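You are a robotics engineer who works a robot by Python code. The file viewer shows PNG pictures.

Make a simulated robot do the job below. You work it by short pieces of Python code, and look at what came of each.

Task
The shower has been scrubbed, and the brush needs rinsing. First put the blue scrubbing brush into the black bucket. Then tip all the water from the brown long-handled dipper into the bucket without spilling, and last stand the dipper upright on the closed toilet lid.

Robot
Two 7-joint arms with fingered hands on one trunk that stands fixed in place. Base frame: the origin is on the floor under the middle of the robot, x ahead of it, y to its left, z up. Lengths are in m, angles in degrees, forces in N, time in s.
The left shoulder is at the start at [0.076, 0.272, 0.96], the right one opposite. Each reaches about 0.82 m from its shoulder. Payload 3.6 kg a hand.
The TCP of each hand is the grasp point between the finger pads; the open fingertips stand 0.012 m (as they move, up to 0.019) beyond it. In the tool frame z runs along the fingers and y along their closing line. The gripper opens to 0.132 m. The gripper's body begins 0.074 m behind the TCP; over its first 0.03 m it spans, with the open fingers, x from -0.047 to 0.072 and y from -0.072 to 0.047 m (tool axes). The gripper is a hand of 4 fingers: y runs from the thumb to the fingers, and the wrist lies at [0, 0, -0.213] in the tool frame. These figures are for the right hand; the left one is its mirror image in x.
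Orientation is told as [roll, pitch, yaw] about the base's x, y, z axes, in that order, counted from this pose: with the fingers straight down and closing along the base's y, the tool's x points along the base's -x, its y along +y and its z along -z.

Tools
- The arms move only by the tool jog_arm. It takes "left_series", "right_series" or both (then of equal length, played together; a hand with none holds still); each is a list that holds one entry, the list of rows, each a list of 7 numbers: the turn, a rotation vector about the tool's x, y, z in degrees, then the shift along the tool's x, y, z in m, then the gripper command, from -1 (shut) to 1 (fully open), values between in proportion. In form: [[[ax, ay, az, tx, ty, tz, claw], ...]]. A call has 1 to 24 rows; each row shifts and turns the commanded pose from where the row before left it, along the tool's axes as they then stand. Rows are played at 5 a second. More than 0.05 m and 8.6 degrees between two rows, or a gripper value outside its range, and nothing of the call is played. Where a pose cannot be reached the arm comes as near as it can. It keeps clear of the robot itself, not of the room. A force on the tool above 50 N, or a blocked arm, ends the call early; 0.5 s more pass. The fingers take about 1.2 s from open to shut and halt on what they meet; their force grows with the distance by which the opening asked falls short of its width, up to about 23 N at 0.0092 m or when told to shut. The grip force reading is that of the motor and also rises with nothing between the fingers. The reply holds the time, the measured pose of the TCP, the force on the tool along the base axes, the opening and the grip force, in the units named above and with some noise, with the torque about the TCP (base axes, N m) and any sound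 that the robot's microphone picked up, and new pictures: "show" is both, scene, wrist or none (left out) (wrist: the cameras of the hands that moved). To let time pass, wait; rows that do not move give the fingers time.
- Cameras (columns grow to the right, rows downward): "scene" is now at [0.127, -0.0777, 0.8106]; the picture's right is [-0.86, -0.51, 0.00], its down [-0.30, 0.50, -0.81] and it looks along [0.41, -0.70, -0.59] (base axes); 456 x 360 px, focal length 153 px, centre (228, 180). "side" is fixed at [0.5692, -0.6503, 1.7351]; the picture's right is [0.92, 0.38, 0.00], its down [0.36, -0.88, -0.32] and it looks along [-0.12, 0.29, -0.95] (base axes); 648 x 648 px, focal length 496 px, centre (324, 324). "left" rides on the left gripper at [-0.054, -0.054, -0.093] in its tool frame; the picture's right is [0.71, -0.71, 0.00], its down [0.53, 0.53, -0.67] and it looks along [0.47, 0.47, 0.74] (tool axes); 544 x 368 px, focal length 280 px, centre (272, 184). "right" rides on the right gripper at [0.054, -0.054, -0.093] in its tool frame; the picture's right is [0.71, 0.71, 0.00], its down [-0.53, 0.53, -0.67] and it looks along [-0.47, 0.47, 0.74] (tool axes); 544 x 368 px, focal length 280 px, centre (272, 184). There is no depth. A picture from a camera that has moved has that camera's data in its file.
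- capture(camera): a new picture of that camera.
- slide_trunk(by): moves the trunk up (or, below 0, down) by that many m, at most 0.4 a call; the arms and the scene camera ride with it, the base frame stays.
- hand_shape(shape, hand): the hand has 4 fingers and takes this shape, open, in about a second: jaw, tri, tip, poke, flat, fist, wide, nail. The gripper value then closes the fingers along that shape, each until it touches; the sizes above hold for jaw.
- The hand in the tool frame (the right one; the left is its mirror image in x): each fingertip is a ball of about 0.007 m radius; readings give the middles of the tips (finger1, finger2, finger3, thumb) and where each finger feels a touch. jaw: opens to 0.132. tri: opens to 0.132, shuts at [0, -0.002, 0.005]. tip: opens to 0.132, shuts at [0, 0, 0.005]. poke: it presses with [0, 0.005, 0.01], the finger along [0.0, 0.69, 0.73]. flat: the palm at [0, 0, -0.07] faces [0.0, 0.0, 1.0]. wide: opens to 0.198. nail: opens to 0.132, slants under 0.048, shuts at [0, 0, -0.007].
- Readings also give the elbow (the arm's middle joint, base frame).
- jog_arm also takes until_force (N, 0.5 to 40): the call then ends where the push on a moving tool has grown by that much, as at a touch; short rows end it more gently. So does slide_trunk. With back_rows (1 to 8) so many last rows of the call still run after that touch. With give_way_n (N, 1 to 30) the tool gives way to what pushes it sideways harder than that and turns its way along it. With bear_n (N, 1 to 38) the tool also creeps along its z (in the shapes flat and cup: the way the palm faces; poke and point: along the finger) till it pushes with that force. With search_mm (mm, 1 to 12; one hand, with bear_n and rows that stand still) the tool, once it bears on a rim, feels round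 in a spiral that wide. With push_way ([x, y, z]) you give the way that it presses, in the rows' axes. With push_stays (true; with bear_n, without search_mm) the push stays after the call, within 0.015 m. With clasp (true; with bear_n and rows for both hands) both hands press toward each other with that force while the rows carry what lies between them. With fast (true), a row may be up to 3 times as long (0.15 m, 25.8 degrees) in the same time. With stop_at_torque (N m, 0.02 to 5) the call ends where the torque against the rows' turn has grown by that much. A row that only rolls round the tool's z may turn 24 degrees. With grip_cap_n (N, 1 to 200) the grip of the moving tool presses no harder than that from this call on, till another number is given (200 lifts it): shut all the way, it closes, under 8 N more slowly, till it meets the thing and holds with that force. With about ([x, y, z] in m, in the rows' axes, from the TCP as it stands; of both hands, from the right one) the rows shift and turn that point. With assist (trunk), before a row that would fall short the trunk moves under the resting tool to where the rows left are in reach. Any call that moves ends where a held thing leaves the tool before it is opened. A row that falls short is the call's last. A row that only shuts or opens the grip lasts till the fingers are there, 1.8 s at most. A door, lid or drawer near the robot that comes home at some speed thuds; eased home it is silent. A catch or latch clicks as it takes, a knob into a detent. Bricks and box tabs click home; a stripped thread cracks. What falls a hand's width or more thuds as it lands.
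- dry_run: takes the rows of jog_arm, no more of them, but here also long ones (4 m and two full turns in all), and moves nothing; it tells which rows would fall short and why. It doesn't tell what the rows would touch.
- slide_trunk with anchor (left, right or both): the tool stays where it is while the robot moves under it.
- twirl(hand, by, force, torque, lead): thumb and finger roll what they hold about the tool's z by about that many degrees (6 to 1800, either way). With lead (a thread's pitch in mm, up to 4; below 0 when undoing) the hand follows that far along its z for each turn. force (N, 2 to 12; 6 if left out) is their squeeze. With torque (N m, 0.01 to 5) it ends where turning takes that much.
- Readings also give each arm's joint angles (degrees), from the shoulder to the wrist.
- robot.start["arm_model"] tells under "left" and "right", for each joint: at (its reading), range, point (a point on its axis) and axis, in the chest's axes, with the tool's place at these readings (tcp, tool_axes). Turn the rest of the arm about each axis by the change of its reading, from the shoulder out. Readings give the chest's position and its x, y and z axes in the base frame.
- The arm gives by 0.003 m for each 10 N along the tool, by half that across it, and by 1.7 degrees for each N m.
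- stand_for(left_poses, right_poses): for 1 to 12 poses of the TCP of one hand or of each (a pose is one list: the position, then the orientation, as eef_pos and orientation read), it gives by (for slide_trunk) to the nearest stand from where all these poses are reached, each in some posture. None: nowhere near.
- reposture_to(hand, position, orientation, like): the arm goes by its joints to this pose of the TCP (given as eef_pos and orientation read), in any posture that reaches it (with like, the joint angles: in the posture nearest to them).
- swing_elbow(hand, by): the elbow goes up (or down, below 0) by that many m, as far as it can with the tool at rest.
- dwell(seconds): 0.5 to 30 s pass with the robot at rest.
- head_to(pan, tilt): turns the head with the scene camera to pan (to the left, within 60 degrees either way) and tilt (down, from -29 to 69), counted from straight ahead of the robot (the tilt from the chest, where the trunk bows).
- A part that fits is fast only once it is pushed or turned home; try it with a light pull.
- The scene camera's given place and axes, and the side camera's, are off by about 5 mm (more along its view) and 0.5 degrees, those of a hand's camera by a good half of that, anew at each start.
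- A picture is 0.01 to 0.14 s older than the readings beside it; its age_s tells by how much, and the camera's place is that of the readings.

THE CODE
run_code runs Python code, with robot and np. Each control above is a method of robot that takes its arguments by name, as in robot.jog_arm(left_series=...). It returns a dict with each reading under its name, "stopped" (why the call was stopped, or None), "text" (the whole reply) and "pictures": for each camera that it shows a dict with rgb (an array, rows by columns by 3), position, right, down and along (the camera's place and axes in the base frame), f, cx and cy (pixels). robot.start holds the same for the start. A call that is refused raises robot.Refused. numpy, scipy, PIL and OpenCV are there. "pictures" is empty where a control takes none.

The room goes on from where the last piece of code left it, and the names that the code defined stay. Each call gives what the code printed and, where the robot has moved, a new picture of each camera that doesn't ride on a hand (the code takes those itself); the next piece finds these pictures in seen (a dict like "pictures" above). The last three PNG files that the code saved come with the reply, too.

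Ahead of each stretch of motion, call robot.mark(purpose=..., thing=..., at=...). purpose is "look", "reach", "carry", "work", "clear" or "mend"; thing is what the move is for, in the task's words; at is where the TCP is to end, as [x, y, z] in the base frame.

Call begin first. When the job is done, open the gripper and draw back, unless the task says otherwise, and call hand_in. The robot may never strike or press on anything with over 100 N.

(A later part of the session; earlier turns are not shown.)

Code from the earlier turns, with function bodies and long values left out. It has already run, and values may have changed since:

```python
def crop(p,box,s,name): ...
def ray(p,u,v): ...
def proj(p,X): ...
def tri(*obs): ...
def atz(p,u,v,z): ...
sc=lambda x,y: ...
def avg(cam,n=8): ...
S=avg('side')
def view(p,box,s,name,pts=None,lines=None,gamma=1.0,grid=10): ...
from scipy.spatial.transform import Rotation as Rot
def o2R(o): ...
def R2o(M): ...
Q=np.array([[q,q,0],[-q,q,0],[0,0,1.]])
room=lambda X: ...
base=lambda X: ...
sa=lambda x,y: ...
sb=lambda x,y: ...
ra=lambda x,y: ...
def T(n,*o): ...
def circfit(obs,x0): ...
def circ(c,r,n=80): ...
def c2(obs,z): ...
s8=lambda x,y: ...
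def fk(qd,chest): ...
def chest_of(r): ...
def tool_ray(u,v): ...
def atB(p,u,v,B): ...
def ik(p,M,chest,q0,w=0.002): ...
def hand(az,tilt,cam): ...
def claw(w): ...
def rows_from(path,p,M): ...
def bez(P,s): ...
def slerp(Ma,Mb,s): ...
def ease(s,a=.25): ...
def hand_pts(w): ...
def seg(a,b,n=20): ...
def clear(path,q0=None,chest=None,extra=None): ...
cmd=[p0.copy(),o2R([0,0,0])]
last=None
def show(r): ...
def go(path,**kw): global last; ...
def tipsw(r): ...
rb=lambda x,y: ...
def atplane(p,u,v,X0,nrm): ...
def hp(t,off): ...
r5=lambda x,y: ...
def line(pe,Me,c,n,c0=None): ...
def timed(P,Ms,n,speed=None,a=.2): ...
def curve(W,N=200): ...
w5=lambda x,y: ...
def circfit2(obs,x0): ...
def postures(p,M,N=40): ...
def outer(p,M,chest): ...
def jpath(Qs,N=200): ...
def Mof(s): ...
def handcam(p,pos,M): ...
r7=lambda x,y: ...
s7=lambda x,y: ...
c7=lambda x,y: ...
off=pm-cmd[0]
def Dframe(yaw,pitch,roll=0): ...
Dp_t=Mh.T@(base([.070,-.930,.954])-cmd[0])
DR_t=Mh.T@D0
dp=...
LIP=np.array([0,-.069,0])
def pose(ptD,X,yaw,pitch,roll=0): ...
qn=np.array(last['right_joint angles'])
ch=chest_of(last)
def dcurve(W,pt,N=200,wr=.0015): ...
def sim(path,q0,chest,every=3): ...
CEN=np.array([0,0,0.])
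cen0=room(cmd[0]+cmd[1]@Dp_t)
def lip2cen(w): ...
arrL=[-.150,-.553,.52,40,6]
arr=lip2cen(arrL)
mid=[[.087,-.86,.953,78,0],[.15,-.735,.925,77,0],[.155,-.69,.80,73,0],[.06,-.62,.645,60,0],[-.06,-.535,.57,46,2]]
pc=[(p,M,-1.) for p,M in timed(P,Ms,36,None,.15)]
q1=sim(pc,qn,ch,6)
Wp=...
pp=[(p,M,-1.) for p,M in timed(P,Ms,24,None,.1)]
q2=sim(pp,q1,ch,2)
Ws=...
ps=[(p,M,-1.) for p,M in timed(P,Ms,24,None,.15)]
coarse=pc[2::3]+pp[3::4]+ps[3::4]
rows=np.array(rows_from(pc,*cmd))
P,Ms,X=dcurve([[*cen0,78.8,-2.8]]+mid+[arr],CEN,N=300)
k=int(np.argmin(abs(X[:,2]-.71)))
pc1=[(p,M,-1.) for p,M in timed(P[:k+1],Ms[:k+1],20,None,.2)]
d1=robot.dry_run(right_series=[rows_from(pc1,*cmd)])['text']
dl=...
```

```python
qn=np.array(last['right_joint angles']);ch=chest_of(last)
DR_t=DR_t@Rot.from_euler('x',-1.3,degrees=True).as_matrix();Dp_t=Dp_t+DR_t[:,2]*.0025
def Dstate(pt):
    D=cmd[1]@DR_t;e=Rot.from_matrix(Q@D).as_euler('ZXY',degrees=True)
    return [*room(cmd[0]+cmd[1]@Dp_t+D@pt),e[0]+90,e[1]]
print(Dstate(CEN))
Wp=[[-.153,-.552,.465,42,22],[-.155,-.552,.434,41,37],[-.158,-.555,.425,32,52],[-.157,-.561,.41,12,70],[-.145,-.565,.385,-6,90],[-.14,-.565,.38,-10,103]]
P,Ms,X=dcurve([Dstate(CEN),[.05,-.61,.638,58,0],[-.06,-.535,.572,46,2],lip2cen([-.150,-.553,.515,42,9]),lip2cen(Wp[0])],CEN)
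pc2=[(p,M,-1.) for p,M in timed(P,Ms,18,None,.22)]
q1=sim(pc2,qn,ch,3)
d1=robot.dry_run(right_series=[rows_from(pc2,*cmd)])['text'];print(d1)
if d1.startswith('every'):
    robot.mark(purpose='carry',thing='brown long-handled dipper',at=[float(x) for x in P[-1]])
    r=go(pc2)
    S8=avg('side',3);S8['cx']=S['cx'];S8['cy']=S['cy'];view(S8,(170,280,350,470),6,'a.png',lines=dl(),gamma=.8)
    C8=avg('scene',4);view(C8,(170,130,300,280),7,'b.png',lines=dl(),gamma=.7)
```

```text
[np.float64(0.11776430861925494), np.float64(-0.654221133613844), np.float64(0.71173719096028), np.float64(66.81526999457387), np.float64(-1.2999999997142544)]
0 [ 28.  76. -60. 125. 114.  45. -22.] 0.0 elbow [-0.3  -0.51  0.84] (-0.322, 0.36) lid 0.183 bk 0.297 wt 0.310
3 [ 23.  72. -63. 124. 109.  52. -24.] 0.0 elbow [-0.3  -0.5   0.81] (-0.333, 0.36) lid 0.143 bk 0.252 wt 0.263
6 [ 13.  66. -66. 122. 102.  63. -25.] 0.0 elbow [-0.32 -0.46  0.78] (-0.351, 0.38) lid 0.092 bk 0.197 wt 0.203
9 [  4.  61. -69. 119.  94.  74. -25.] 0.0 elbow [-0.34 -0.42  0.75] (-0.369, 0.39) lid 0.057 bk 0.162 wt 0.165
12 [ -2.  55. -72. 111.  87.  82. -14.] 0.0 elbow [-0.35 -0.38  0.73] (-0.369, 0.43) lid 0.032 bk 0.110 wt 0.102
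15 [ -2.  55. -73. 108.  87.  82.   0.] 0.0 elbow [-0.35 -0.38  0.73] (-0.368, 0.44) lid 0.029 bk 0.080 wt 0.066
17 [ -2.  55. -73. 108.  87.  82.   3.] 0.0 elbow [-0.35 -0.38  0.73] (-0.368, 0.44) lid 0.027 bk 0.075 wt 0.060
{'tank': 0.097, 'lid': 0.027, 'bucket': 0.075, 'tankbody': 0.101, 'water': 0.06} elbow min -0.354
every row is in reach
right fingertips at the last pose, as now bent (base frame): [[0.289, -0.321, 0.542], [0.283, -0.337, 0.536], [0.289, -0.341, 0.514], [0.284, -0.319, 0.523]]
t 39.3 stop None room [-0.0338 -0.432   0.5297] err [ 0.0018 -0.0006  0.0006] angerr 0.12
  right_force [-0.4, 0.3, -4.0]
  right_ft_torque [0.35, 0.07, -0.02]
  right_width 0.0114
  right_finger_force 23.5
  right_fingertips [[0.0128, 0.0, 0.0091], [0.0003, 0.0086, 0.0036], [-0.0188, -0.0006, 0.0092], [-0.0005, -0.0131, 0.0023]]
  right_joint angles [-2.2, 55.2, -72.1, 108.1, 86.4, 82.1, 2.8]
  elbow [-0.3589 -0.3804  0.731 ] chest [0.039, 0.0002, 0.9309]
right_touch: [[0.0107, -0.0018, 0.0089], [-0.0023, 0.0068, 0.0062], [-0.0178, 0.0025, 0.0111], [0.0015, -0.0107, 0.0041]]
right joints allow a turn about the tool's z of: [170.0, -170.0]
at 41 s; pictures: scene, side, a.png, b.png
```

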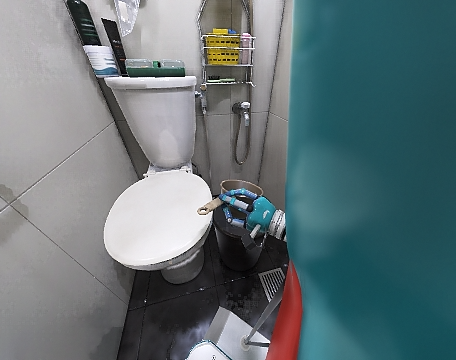

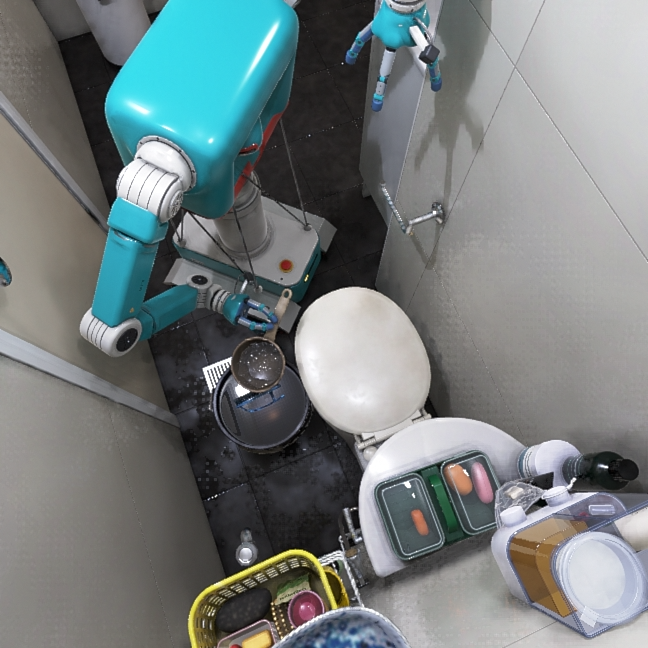

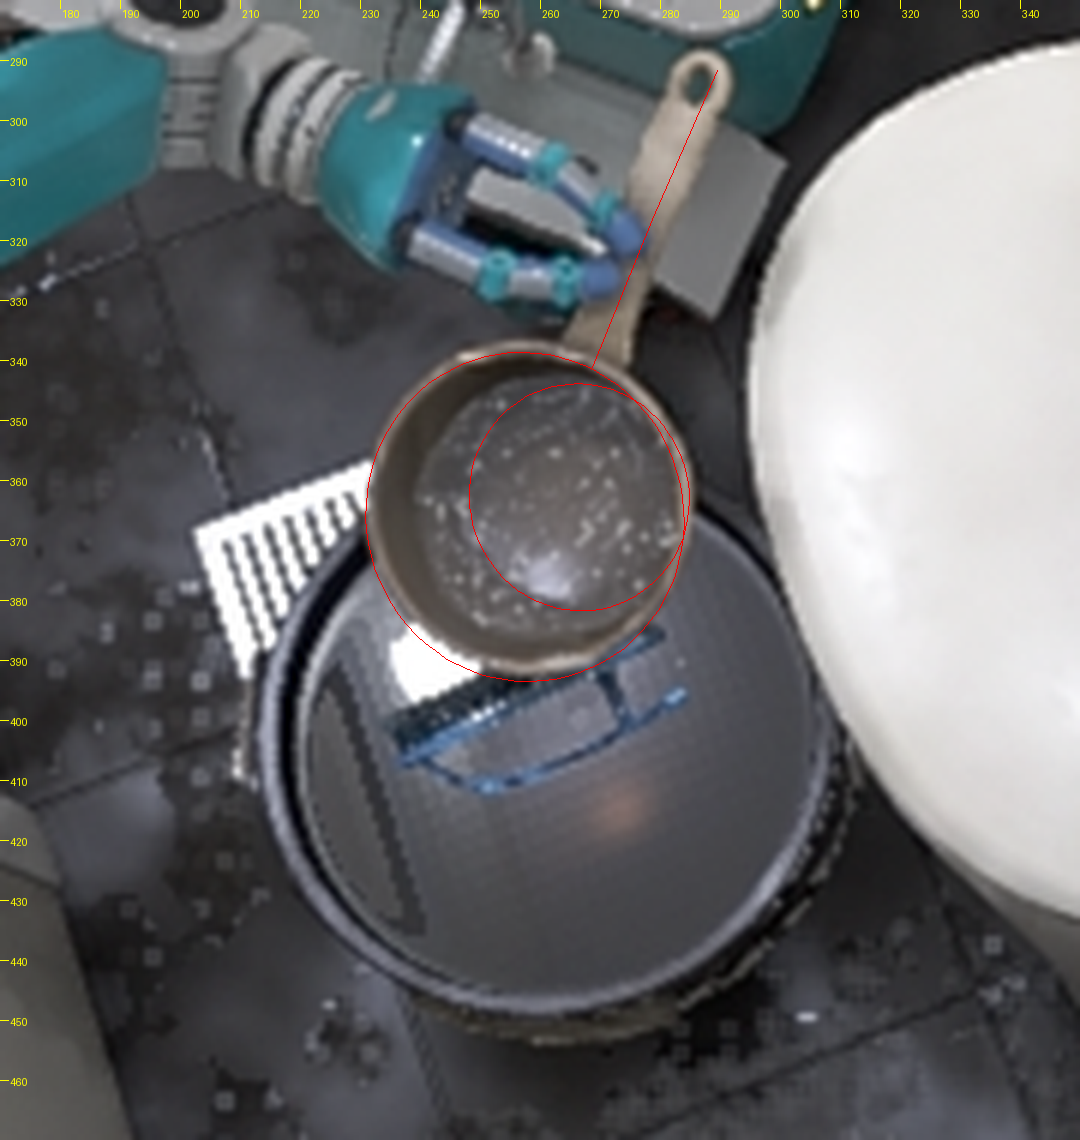

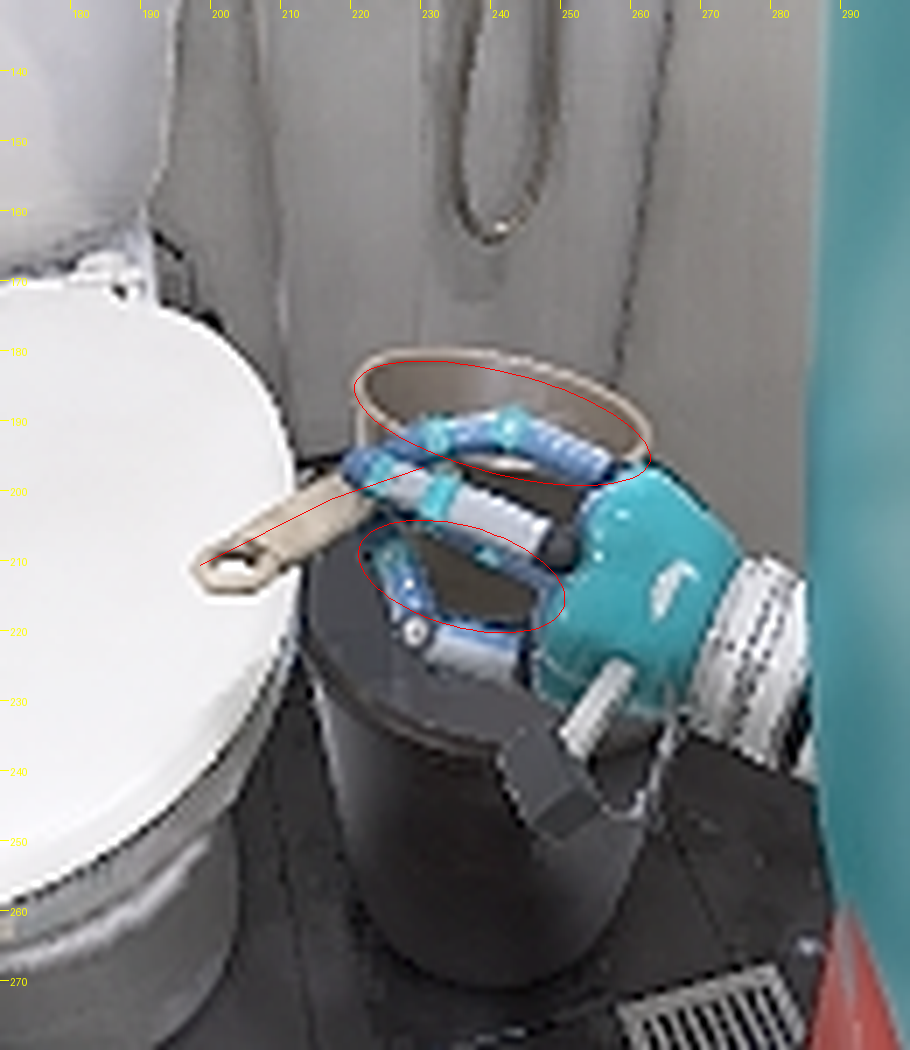

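```python
qn=np.array(last['right_joint angles']);ch=chest_of(last)
view(S8,(40,270,200,440),6,'a.png',pts=[np.array(last['right_elbow'])],lines=[base([[-.448,b,.73] for b in(-.2,-.6)]),base([[-.448,-.464,z] for z in(0,1)])],gamma=.8)
for z in(.71,.73,.76):print(room(atz(S8,80,321,z)),room(atz(S8,84,337,z)),room(atz(S8,108,355,z)))
```

```text
[-0.4203 -0.3303  0.71  ] [-0.4209 -0.3696  0.71  ] [-0.3831 -0.4287  0.71  ]
[-0.4132 -0.3407  0.73  ] [-0.4138 -0.3793  0.73  ] [-0.3767 -0.4372  0.73  ]
[-0.4026 -0.3563  0.76  ] [-0.4032 -0.3937  0.76  ] [-0.3672 -0.4499  0.76  ]
at 41 s; pictures: a.png
```

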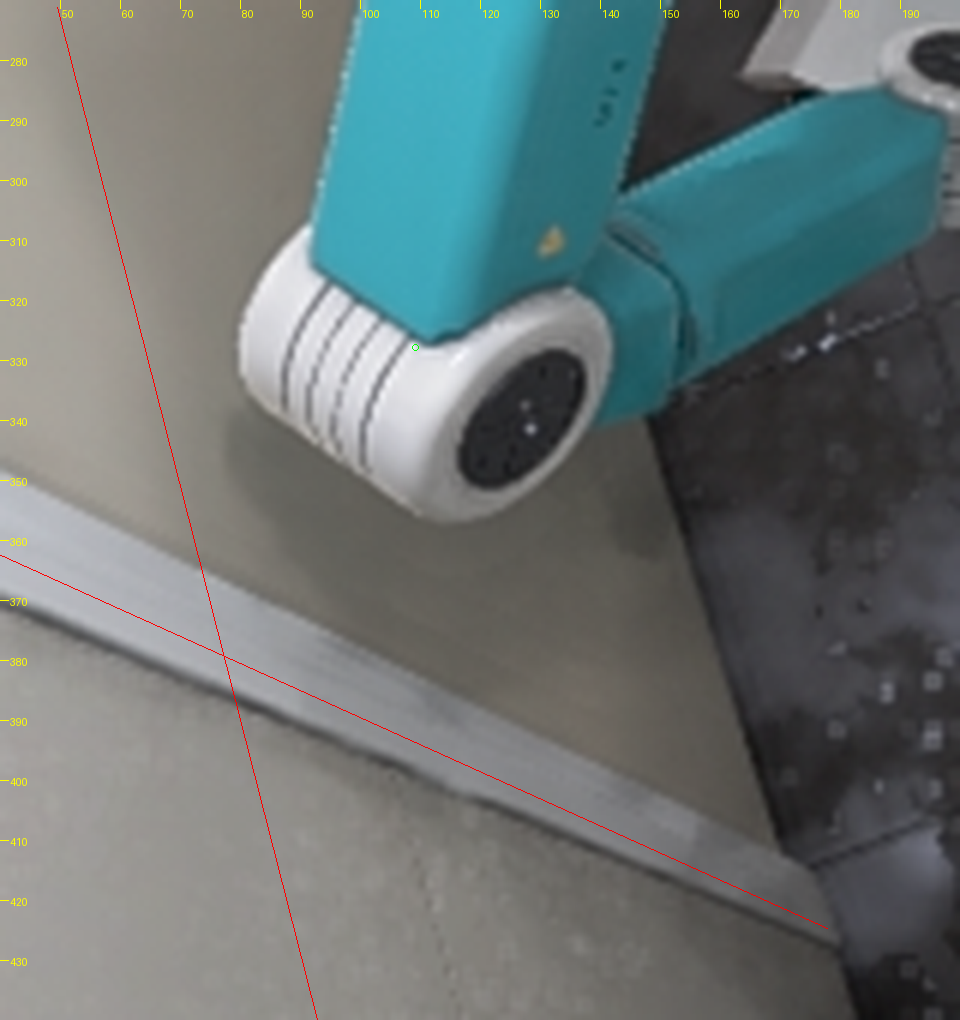

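```python
DR_t=DR_t@Rot.from_euler('x',-2.5,degrees=True).as_matrix();Dp_t=Dp_t+DR_t[:,2]*.005
s0=Dstate(LIP);print(s0)
Wp=[s0,[-.152,-.552,.436,38,36],[-.154,-.555,.427,28,52],[-.153,-.560,.413,11,68],[-.143,-.565,.388,-8,90],[-.138,-.565,.38,-14,108]]
P,Ms,X=dcurve(Wp,LIP,N=300)
pall=[(p,M,-1.) for p,M in timed(P,Ms,24,None,.1)]
q2=sim(pall,qn,ch,2)
k=int(np.argmin(abs(X[:,4]-66)))
pp1=[(p,M,-1.) for p,M in timed(P[:k+1],Ms[:k+1],22,np.interp(X[:k+1,4],[20,30,38,66],[1.5,1.5,.9,1]),.1)]
Prest,Mrest=P[k:],Ms[k:]
print([round(Rot.from_matrix(Q@M@DR_t).as_euler('ZXY',degrees=True)[1]) for p,M,c in pp1])
d1=robot.dry_run(right_series=[rows_from(pp1,*cmd)])['text'];print(d1)
```

```text
[np.float64(-0.15503323702335614), np.float64(-0.5538321396617973), np.float64(0.47252810940858136), np.float64(41.99999999892911), np.float64(19.49999999856283)]
0 [ -2.  55. -72. 107.  86.  82.   4.] 0.0 elbow [-0.35 -0.38  0.73] (-0.366, 0.44) lid 0.026 bk 0.072 wt 0.057
2 [ -2.  55. -71. 107.  88.  83.  12.] 0.0 elbow [-0.35 -0.38  0.73] (-0.365, 0.44) lid 0.020 bk 0.061 wt 0.044
4 [ -3.  57. -69. 110.  90.  84.  20.] 0.0 elbow [-0.36 -0.39  0.74] (-0.37, 0.43) lid 0.013 bk 0.060 wt 0.043
6 [ -3.  58. -66. 114.  95.  86.  26.] 0.0 elbow [-0.36 -0.39  0.75] (-0.374, 0.41) lid 0.009 bk 0.067 wt 0.051
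8 [ -4.  59. -63. 116.  99.  88.  32.] 0.0 elbow [-0.36 -0.39  0.75] (-0.373, 0.4) lid 0.010 bk 0.074 wt 0.058
10 [ -4.  57. -59. 117. 104.  91.  36.] 0.0 elbow [-0.36 -0.39  0.74] (-0.367, 0.4) lid 0.017 bk 0.079 wt 0.063
12 [ -5.  56. -55. 117. 108.  94.  40.] 0.0 elbow [-0.36 -0.38  0.74] (-0.36, 0.4) lid 0.023 bk 0.084 wt 0.067
14 [ -5.  54. -51. 116. 111.  97.  46.] 0.0 elbow [-0.36 -0.38  0.73] (-0.352, 0.4) lid 0.032 bk 0.086 wt 0.070
16 [ -6.  51. -47. 114. 113. 100.  52.] 0.0 elbow [-0.35 -0.37  0.72] (-0.344, 0.41) lid 0.036 bk 0.086 wt 0.062
18 [ -8.  49. -44. 113. 114. 102.  60.] 0.0 elbow [-0.36 -0.35  0.71] (-0.342, 0.41) lid 0.035 bk 0.090 wt 0.056
20 [-11.  47. -42. 112. 114. 103.  71.] 0.0 elbow [-0.36 -0.34  0.71] (-0.346, 0.42) lid 0.038 bk 0.100 wt 0.053
22 [-13.  47. -41. 110. 114. 103.  81.] 0.0 elbow [-0.37 -0.33  0.72] (-0.35, 0.42) lid 0.043 bk 0.106 wt 0.052
23 [-14.  46. -41. 110. 114. 103.  82.] 0.0 elbow [-0.37 -0.33  0.72] (-0.351, 0.43) lid 0.043 bk 0.106 wt 0.052
{'lid': 0.009, 'bucket': 0.059, 'water': 0.042} elbow min -0.371
[20, 23, 27, 31, 34, 37, 39, 41, 44, 46, 48, 50, 52, 54, 56, 57, 59, 61, 63, 64, 66, 66]
every row is in reach
right fingertips at the last pose, as now bent (base frame): [[0.325, -0.439, 0.592], [0.317, -0.443, 0.578], [0.329, -0.435, 0.561], [0.328, -0.424, 0.582]]
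at 45 s; pictures: scene, side
```

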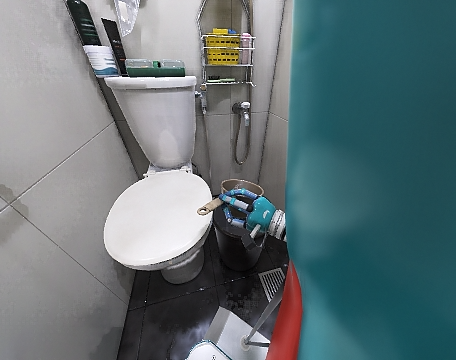

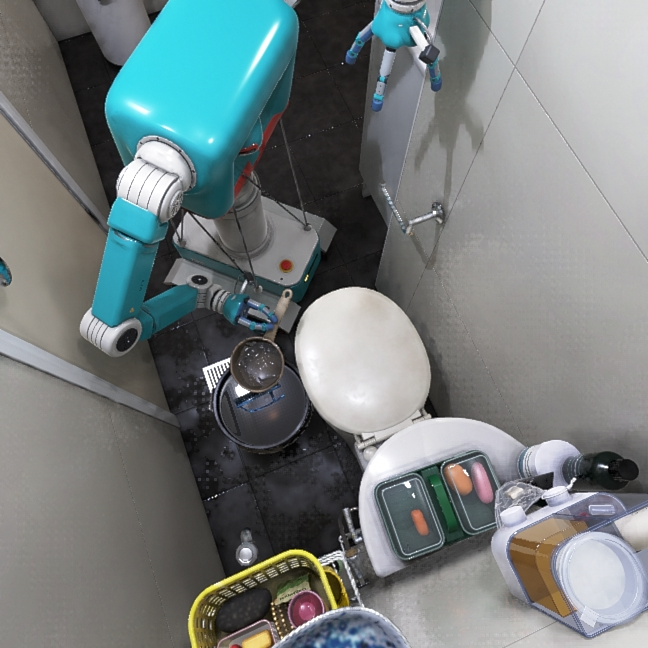

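```python
Wp=[s0,[-.157,-.552,.442,39,36],[-.159,-.554,.432,29,52],[-.154,-.560,.415,11,68],[-.143,-.565,.388,-8,90],[-.138,-.565,.38,-14,108]]
P,Ms,X=dcurve(Wp,LIP,N=300)
k=int(np.argmin(abs(X[:,4]-66)))
pp1=[(p,M,-1.) for p,M in timed(P[:k+1],Ms[:k+1],22,np.interp(X[:k+1,4],[20,30,38,66],[1.5,1.5,.9,1]),.1)]
Prest,Mrest=P[k:],Ms[k:]
q2=sim(pp1,qn,ch,0)
robot.mark(purpose='work',thing='brown long-handled dipper',at=[float(x) for x in P[-1]])
r=go(pp1)
S9=avg('side',1);S9['cx']=S['cx'];S9['cy']=S['cy'];view(S9,(170,280,350,470),6,'a.png',lines=dl(),gamma=.8)
C9=avg('scene',1);view(C9,(170,130,300,280),7,'b.png',lines=dl(),gamma=.7)
R12=avg('right',1);view(R12,(0,0,544,368),2,'c.png',gamma=.8,grid=50)
```

```text
{'lid': 0.015, 'bucket': 0.064, 'water': 0.048} elbow min -0.369
t 50.3 stop None room [-0.082  -0.5309  0.5841] err [-0.0001  0.0003  0.003 ] angerr 0.49
  right_force [0.6, -1.1, -2.1]
  right_ft_torque [-0.02, -0.05, 0.01]
  right_width 0.012
  right_finger_force 23.4
  right_fingertips [[0.0125, 0.0002, 0.0087], [0.0, 0.0097, 0.0037], [-0.0186, 0.0003, 0.0094], [-0.0005, -0.0131, 0.0023]]
  right_joint angles [-3.8, 57.2, -56.9, 117.8, 107.6, 94.8, 39.0]
  elbow [-0.363  -0.3931  0.7423] chest [0.0381, 0.0001, 0.9319]
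right_touch: [[0.01, -0.0031, 0.0091], [-0.0026, 0.0084, 0.006], [-0.0158, 0.0029, 0.01], [0.0018, -0.0109, 0.0025]]
right joints allow a turn about the tool's z of: [130.0, -220.0]
at 52 s; pictures: scene, side, a.png, b.png, c.png
```

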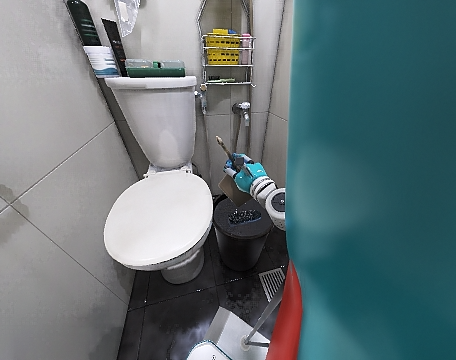

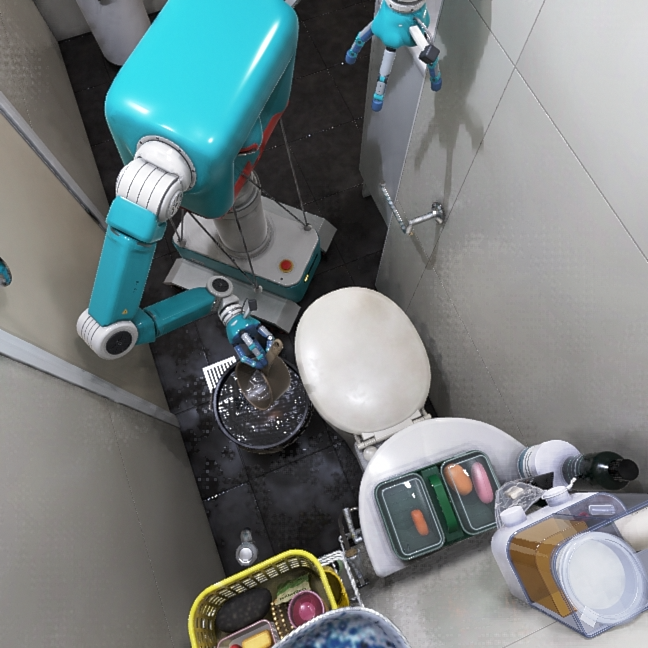

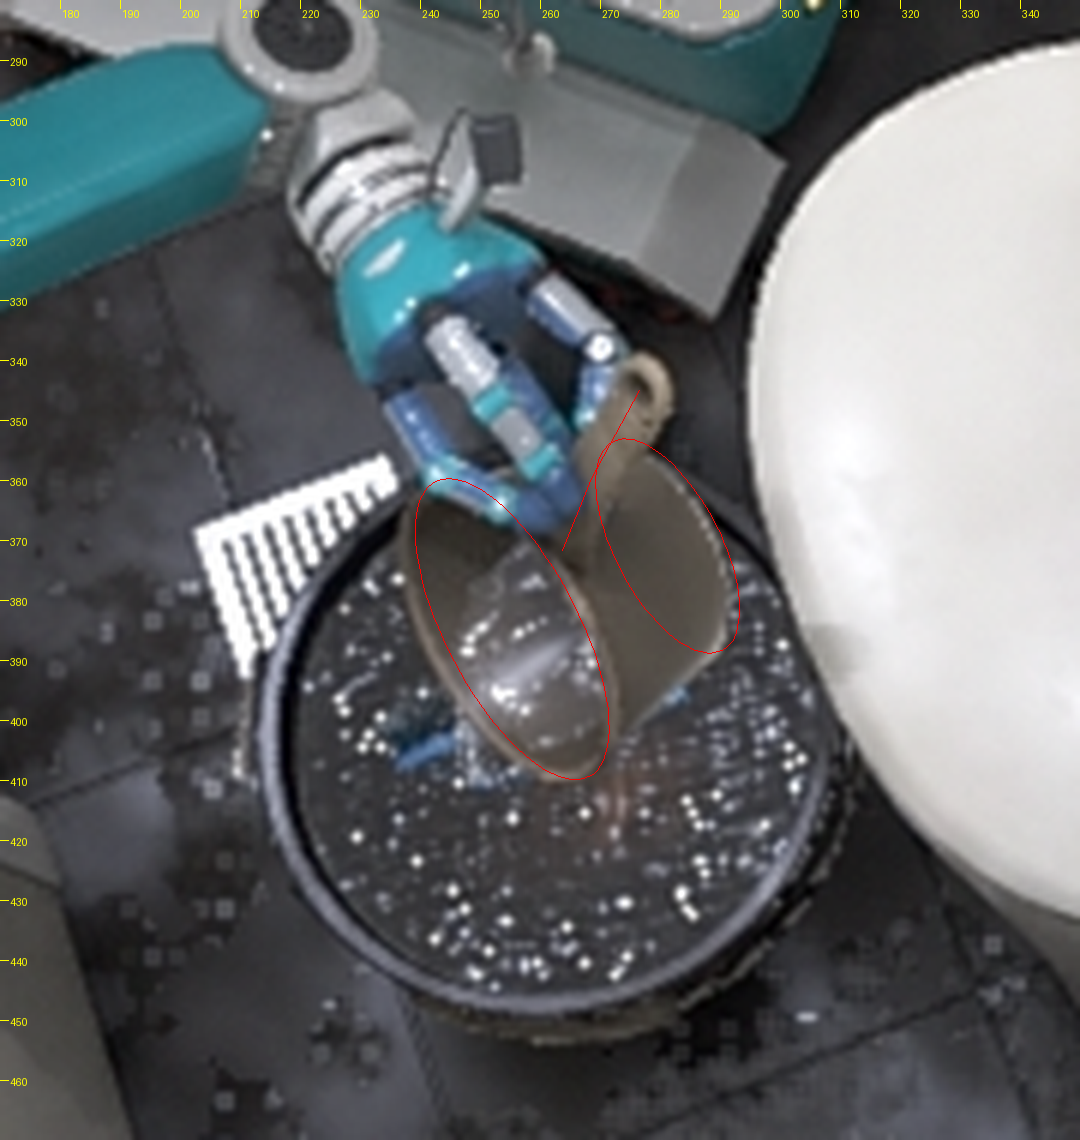

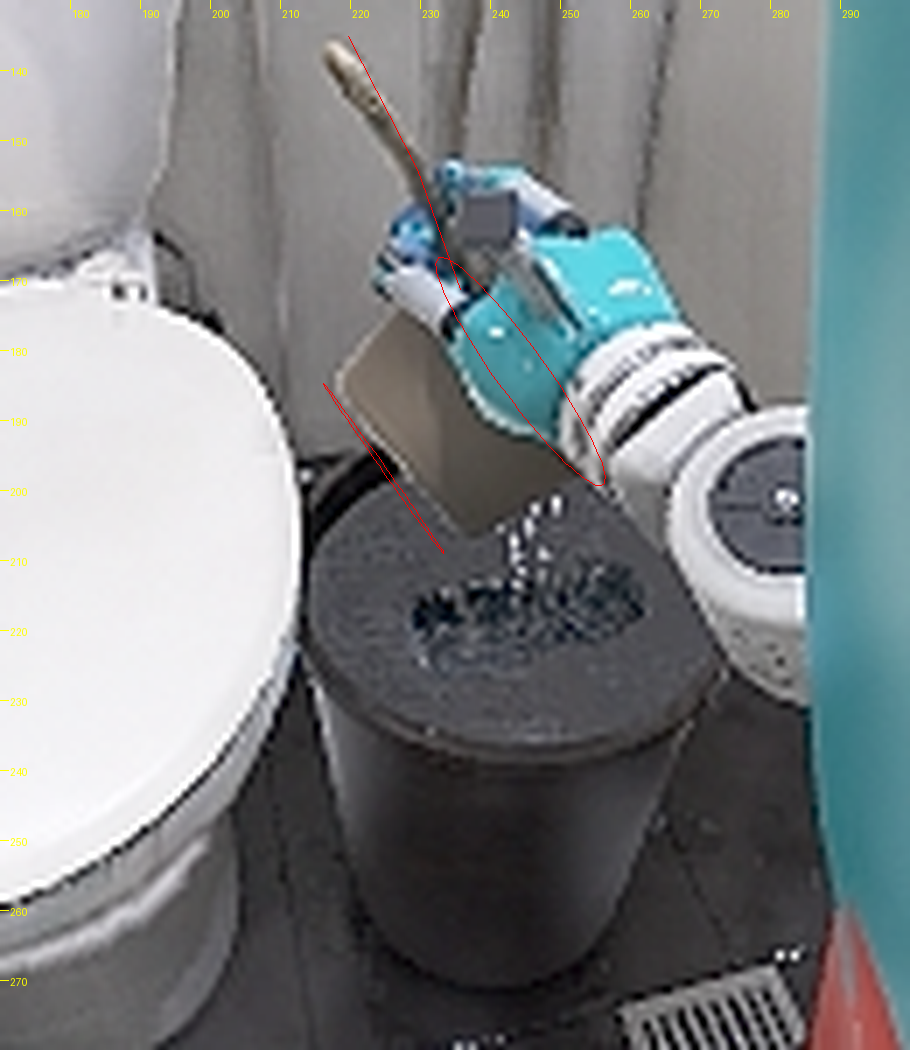

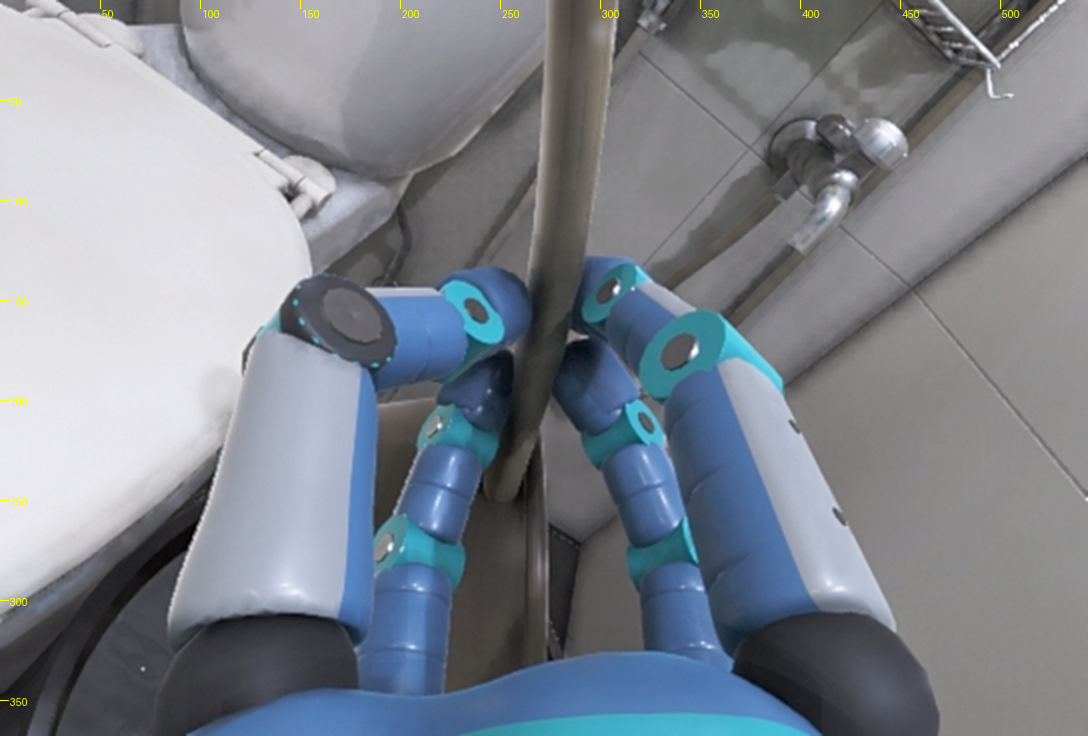

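```python
qn=np.array(last['right_joint angles']);ch=chest_of(last)
DR_t=DR_t@Rot.from_euler('x',-2.5,degrees=True).as_matrix();Dp_t=Dp_t+DR_t[:,2]*.005
s0=Dstate(LIP);print(s0)
P,Ms,X=dcurve([s0,[-.146,-.565,.395,-4,84],[-.138,-.565,.38,-14,108]],LIP,N=200)
pp2=[(p,M,-1.) for p,M in timed(P,Ms,16,None,.15)];pp2+=[pp2[-1]]*7
q2=sim(pp2[:16],qn,ch,5)
d1=robot.dry_run(right_series=[rows_from(pp2,*cmd)])['text'];print(d1)
if d1.startswith('every'):
    r=go(pp2)
    S9=avg('side',1);S9['cx']=S['cx'];S9['cy']=S['cy'];view(S9,(170,280,350,470),6,'a.png',lines=dl(),gamma=.8)
    C9=avg('scene',1);view(C9,(170,130,300,280),7,'b.png',lines=dl(),gamma=.7)
    R12=avg('right',1);view(R12,(0,0,544,368),2,'c.png',gamma=.8,grid=50)
```

```text
[np.float64(-0.16178145283375933), np.float64(-0.5610034968470455), np.float64(0.4206619844636245), np.float64(12.975329393525413), np.float64(63.61981379436242)]
0 [ -4.  57. -57. 117. 108.  95.  40.] 0.0 elbow [-0.36 -0.39  0.74] (-0.361, 0.4) lid 0.024 bk 0.085 wt 0.069
5 [ -4.  52. -50. 115. 113.  99.  50.] 0.0 elbow [-0.35 -0.38  0.72] (-0.345, 0.41) lid 0.030 bk 0.084 wt 0.066
10 [ -9.  49. -44. 113. 115. 103.  68.] 0.0 elbow [-0.36 -0.35  0.72] (-0.346, 0.41) lid 0.031 bk 0.096 wt 0.058
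15 [-13.  47. -42. 110. 114. 104.  85.] 0.0 elbow [-0.37 -0.33  0.72] (-0.351, 0.43) lid 0.038 bk 0.108 wt 0.055
{'lid': 0.024, 'bucket': 0.083, 'water': 0.055} elbow min -0.371
every row is in reach
right fingertips at the last pose, as now bent (base frame): [[0.248, -0.527, 0.562], [0.248, -0.521, 0.546], [0.268, -0.515, 0.545], [0.259, -0.513, 0.566]]
t 60.7 stop None room [-0.1863 -0.5412  0.5568] err [-0.0006 -0.0001  0.0032] angerr 0.21
  right_force [0.5, 0.5, -1.8]
  right_ft_torque [-0.01, 0.05, -0.04]
  right_width 0.0112
  right_finger_force 23.0
  right_fingertips [[0.0125, 0.0002, 0.0087], [-0.0007, 0.0109, 0.0043], [-0.0164, 0.0004, 0.0086], [-0.0005, -0.0131, 0.0023]]
  right_joint angles [-16.7, 43.1, -35.6, 110.5, 110.4, 98.6, 82.5]
  elbow [-0.3771 -0.307   0.7111] chest [0.0374, -0.0012, 0.9311]
right_mean force: [-0.01, 0.13, -0.8]
right_touch: [[0.0102, -0.0018, 0.0094], [-0.0025, 0.0085, 0.0062], [-0.015, 0.0034, 0.0092], [0.002, -0.0107, 0.0032]]
right joints allow a turn about the tool's z of: [90.0, -260.0]
at 61 s; pictures: scene, side, a.png, b.png, c.png
```

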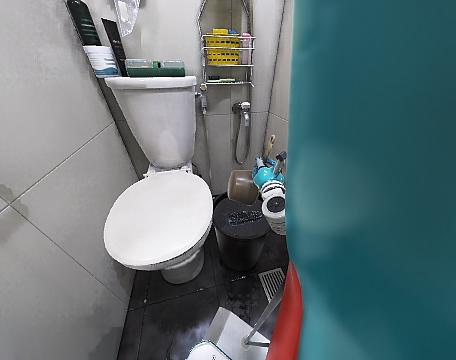

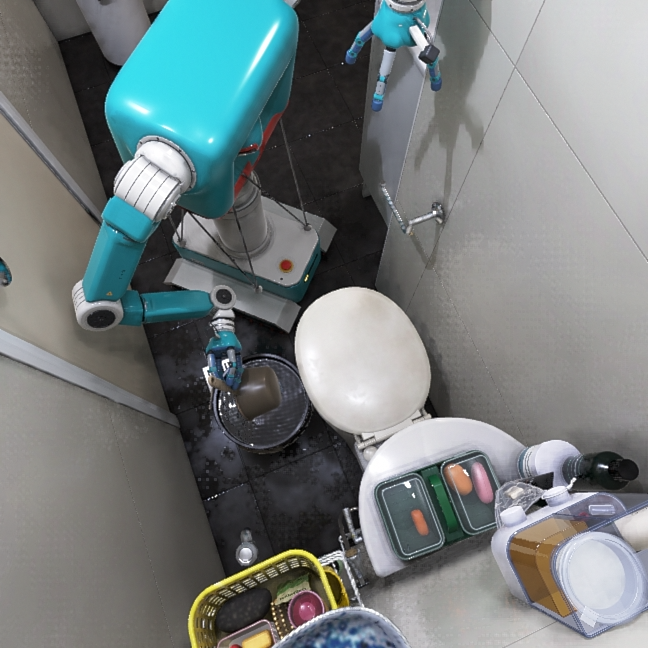

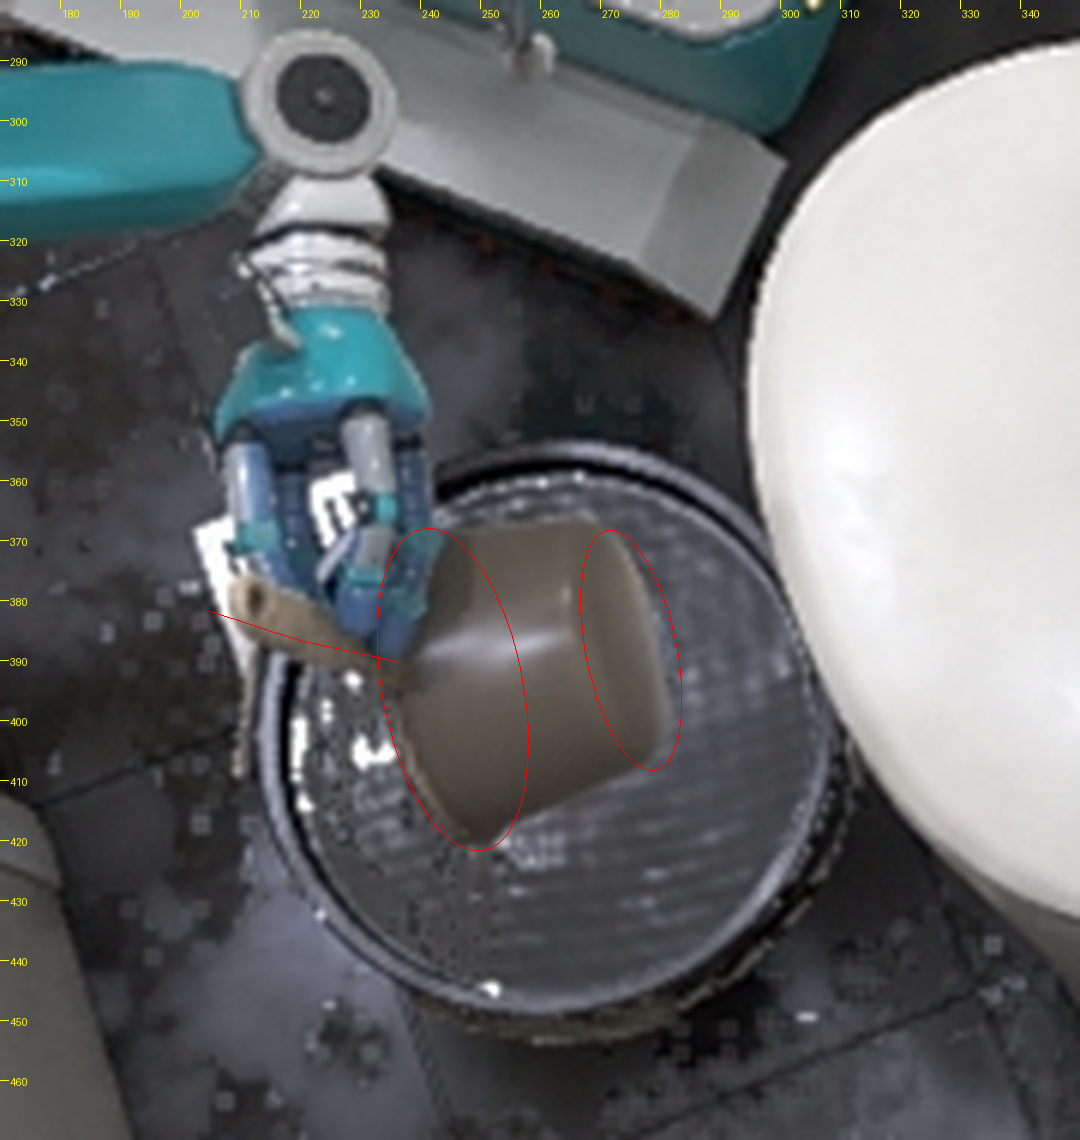

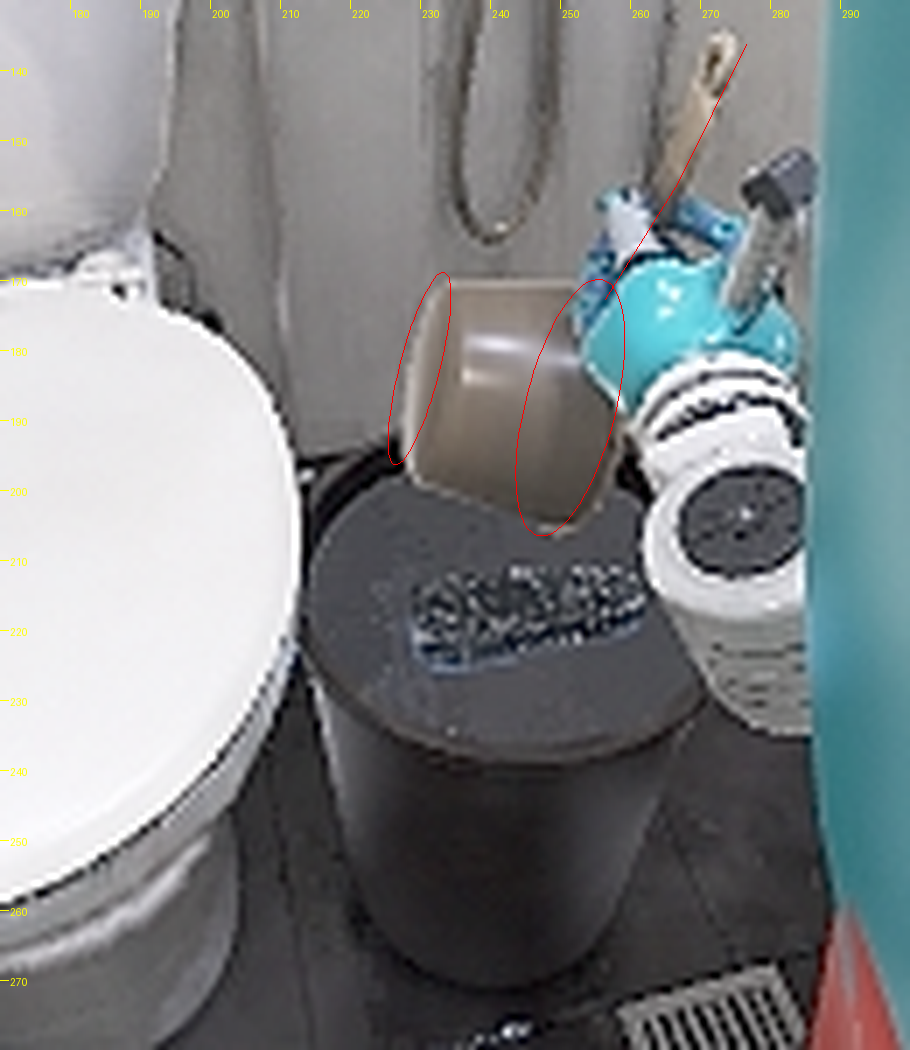

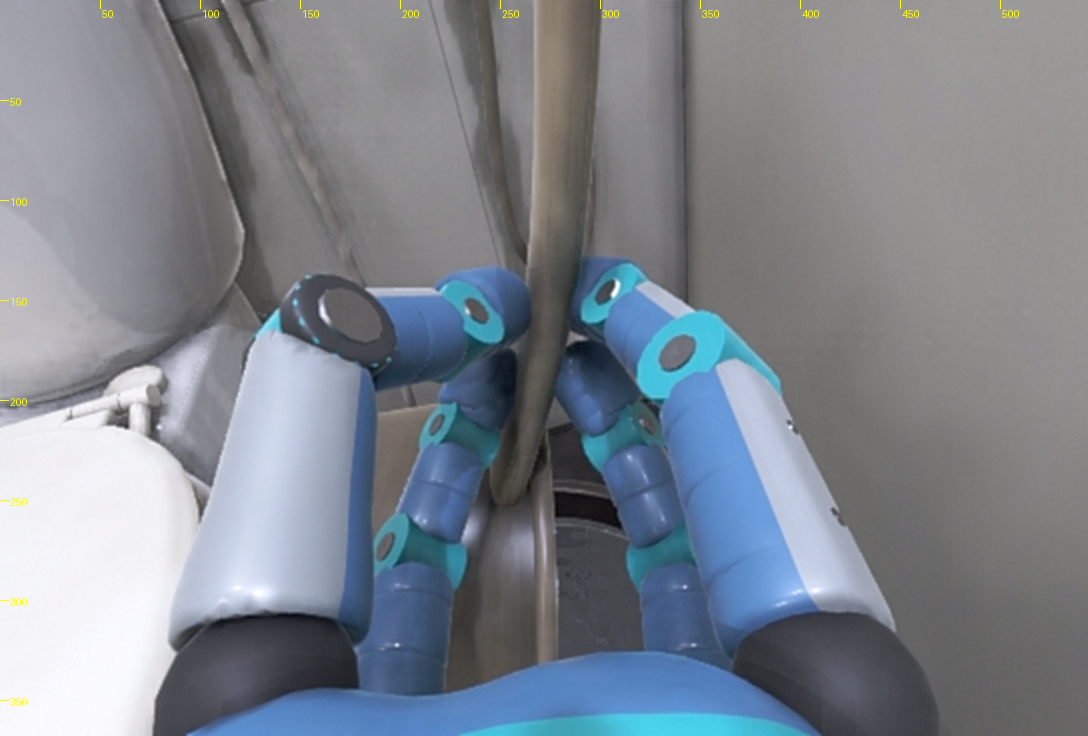

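```python
qn=np.array(last['right_joint angles']);ch=chest_of(last)
s9=lambda x,y:(S9,170+x/6,280+y/6)
c9=lambda x,y:(C9,170+x/7,130+y/7)
X,e=tri(s9(250,600),c9(716,62));print('ring',room(X),e)
pt=np.array(last['right_eef_pos']);off=pt-cmd[0]
print('ring in model frame',(cmd[1]@DR_t).T@(X-pt+np.array([0,0,.002])*0-cmd[1]@Dp_t))
def rotD(a):
    global DR_t,Dp_t
    piv=np.array([0,0,.008]);Rm=DR_t@Rot.from_euler('x',a,degrees=True).as_matrix()@DR_t.T
    DR_t=Rm@DR_t;Dp_t=piv+Rm@(Dp_t-piv)
rotD(-3.5)
dip=np.c_[Dp_t+dp@DR_t.T,np.zeros(len(dp))]
view(S9,(170,330,320,450),7,'a.png',lines=dl(),gamma=.8);view(C9,(200,130,300,230),9,'b.png',lines=dl(),gamma=.7)
s0=Dstate(CEN);print(s0)
Ws=[s0,[-.118,-.565,.515,-4,72],[-.04,-.568,.585,12,32],[.075,-.574,.59,32,5],[.145,-.578,.568,42,0],[.153,-.579,.546,43,0]]
P,Ms,X=dcurve(Ws,CEN);ps=[(p,M,-1.) for p,M in timed(P,Ms,22,None,.17)]
q3=sim(ps,qn,ch,3)
rows=np.array(rows_from(ps,*cmd));print(np.linalg.norm(rows[:,:3],axis=1).max(),np.linalg.norm(rows[:,3:6],axis=1).max())
print(robot.dry_run(right_series=[rows.tolist()+rows_from([(ps[-1][0]-[0,0,.04],ps[-1][1],-1.)],*ps[-1][:2])])['text'])
```

```text
ring [-0.2052 -0.5446  0.6405] [0.0002, 0.0002]
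ring in model frame [-0.0034  0.1972 -0.0134]
[np.float64(-0.16514439054752178), np.float64(-0.558234114200794), np.float64(0.4439485353748427), np.float64(165.9999999583908), np.float64(75.49999998548851)]
0 [  51.   65. -124.   37.   -0.  115.  122.] 5.58 elbow [-0.22 -0.53  0.82] (-0.203, 0.68) lid 0.130 bk 0.050 wt 0.042
3 [ 23.  68. -75.  36.   0. 115. 142.] 2.35 elbow [-0.3  -0.49  0.79] (-0.249, 0.65) lid 0.105 bk 0.054 wt 0.045
6 [ -1.  77. -65.  71.  36.  88. 130.] 0.0 elbow [-0.38 -0.45  0.84] (-0.375, 0.56) lid 0.081 bk 0.069 wt 0.053
9 [-16.  75. -55. 105.  79.  76.  91.] 0.0 elbow [-0.41 -0.41  0.84] (-0.417, 0.45) lid 0.050 bk 0.091 wt 0.065
12 [-10.  53. -44. 120. 110.  93.  46.] 0.0 elbow [-0.37 -0.36  0.73] (-0.362, 0.38) lid 0.047 bk 0.110 wt 0.090
15 [  9.  44. -50. 124. 115.  98.  -5.] 0.0 elbow [-0.28 -0.4   0.69] (-0.289, 0.36) lid 0.051 bk 0.151 wt 0.149
18 [ 24.  39. -65. 109. 116.  83. -32.] 0.0 elbow [-0.21 -0.43  0.68] (-0.232, 0.43) lid 0.061 bk 0.168 wt 0.183
21 [ 31.  33. -71.  91. 113.  71. -26.] 0.0 elbow [-0.16 -0.43  0.67] (-0.181, 0.49) lid 0.022 bk 0.161 wt 0.192
{'caddy': 0.052, 'lid': 0.022, 'bucket': 0.05, 'wallL': -0.011, 'wallR': 0.076, 'water': 0.042} elbow min -0.41
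178.1282014439568 0.05158234550024226
right hand would fall short: row 1, 2, 3, 4, 5, 13 (row 1: joint 6 at its end (1 is at the shoulder); short by 0.008 m and 66.0 degrees; another posture of the arm reaches the last pose; with assist the robot looks for a place from which the rows are in reach)
right fingertips at the last pose, as now bent (base frame): [[0.519, -0.18, 0.51], [0.514, -0.196, 0.511], [0.519, -0.201, 0.492], [0.513, -0.18, 0.493]]
at 61 s; pictures: scene, side, a.png, b.png
```

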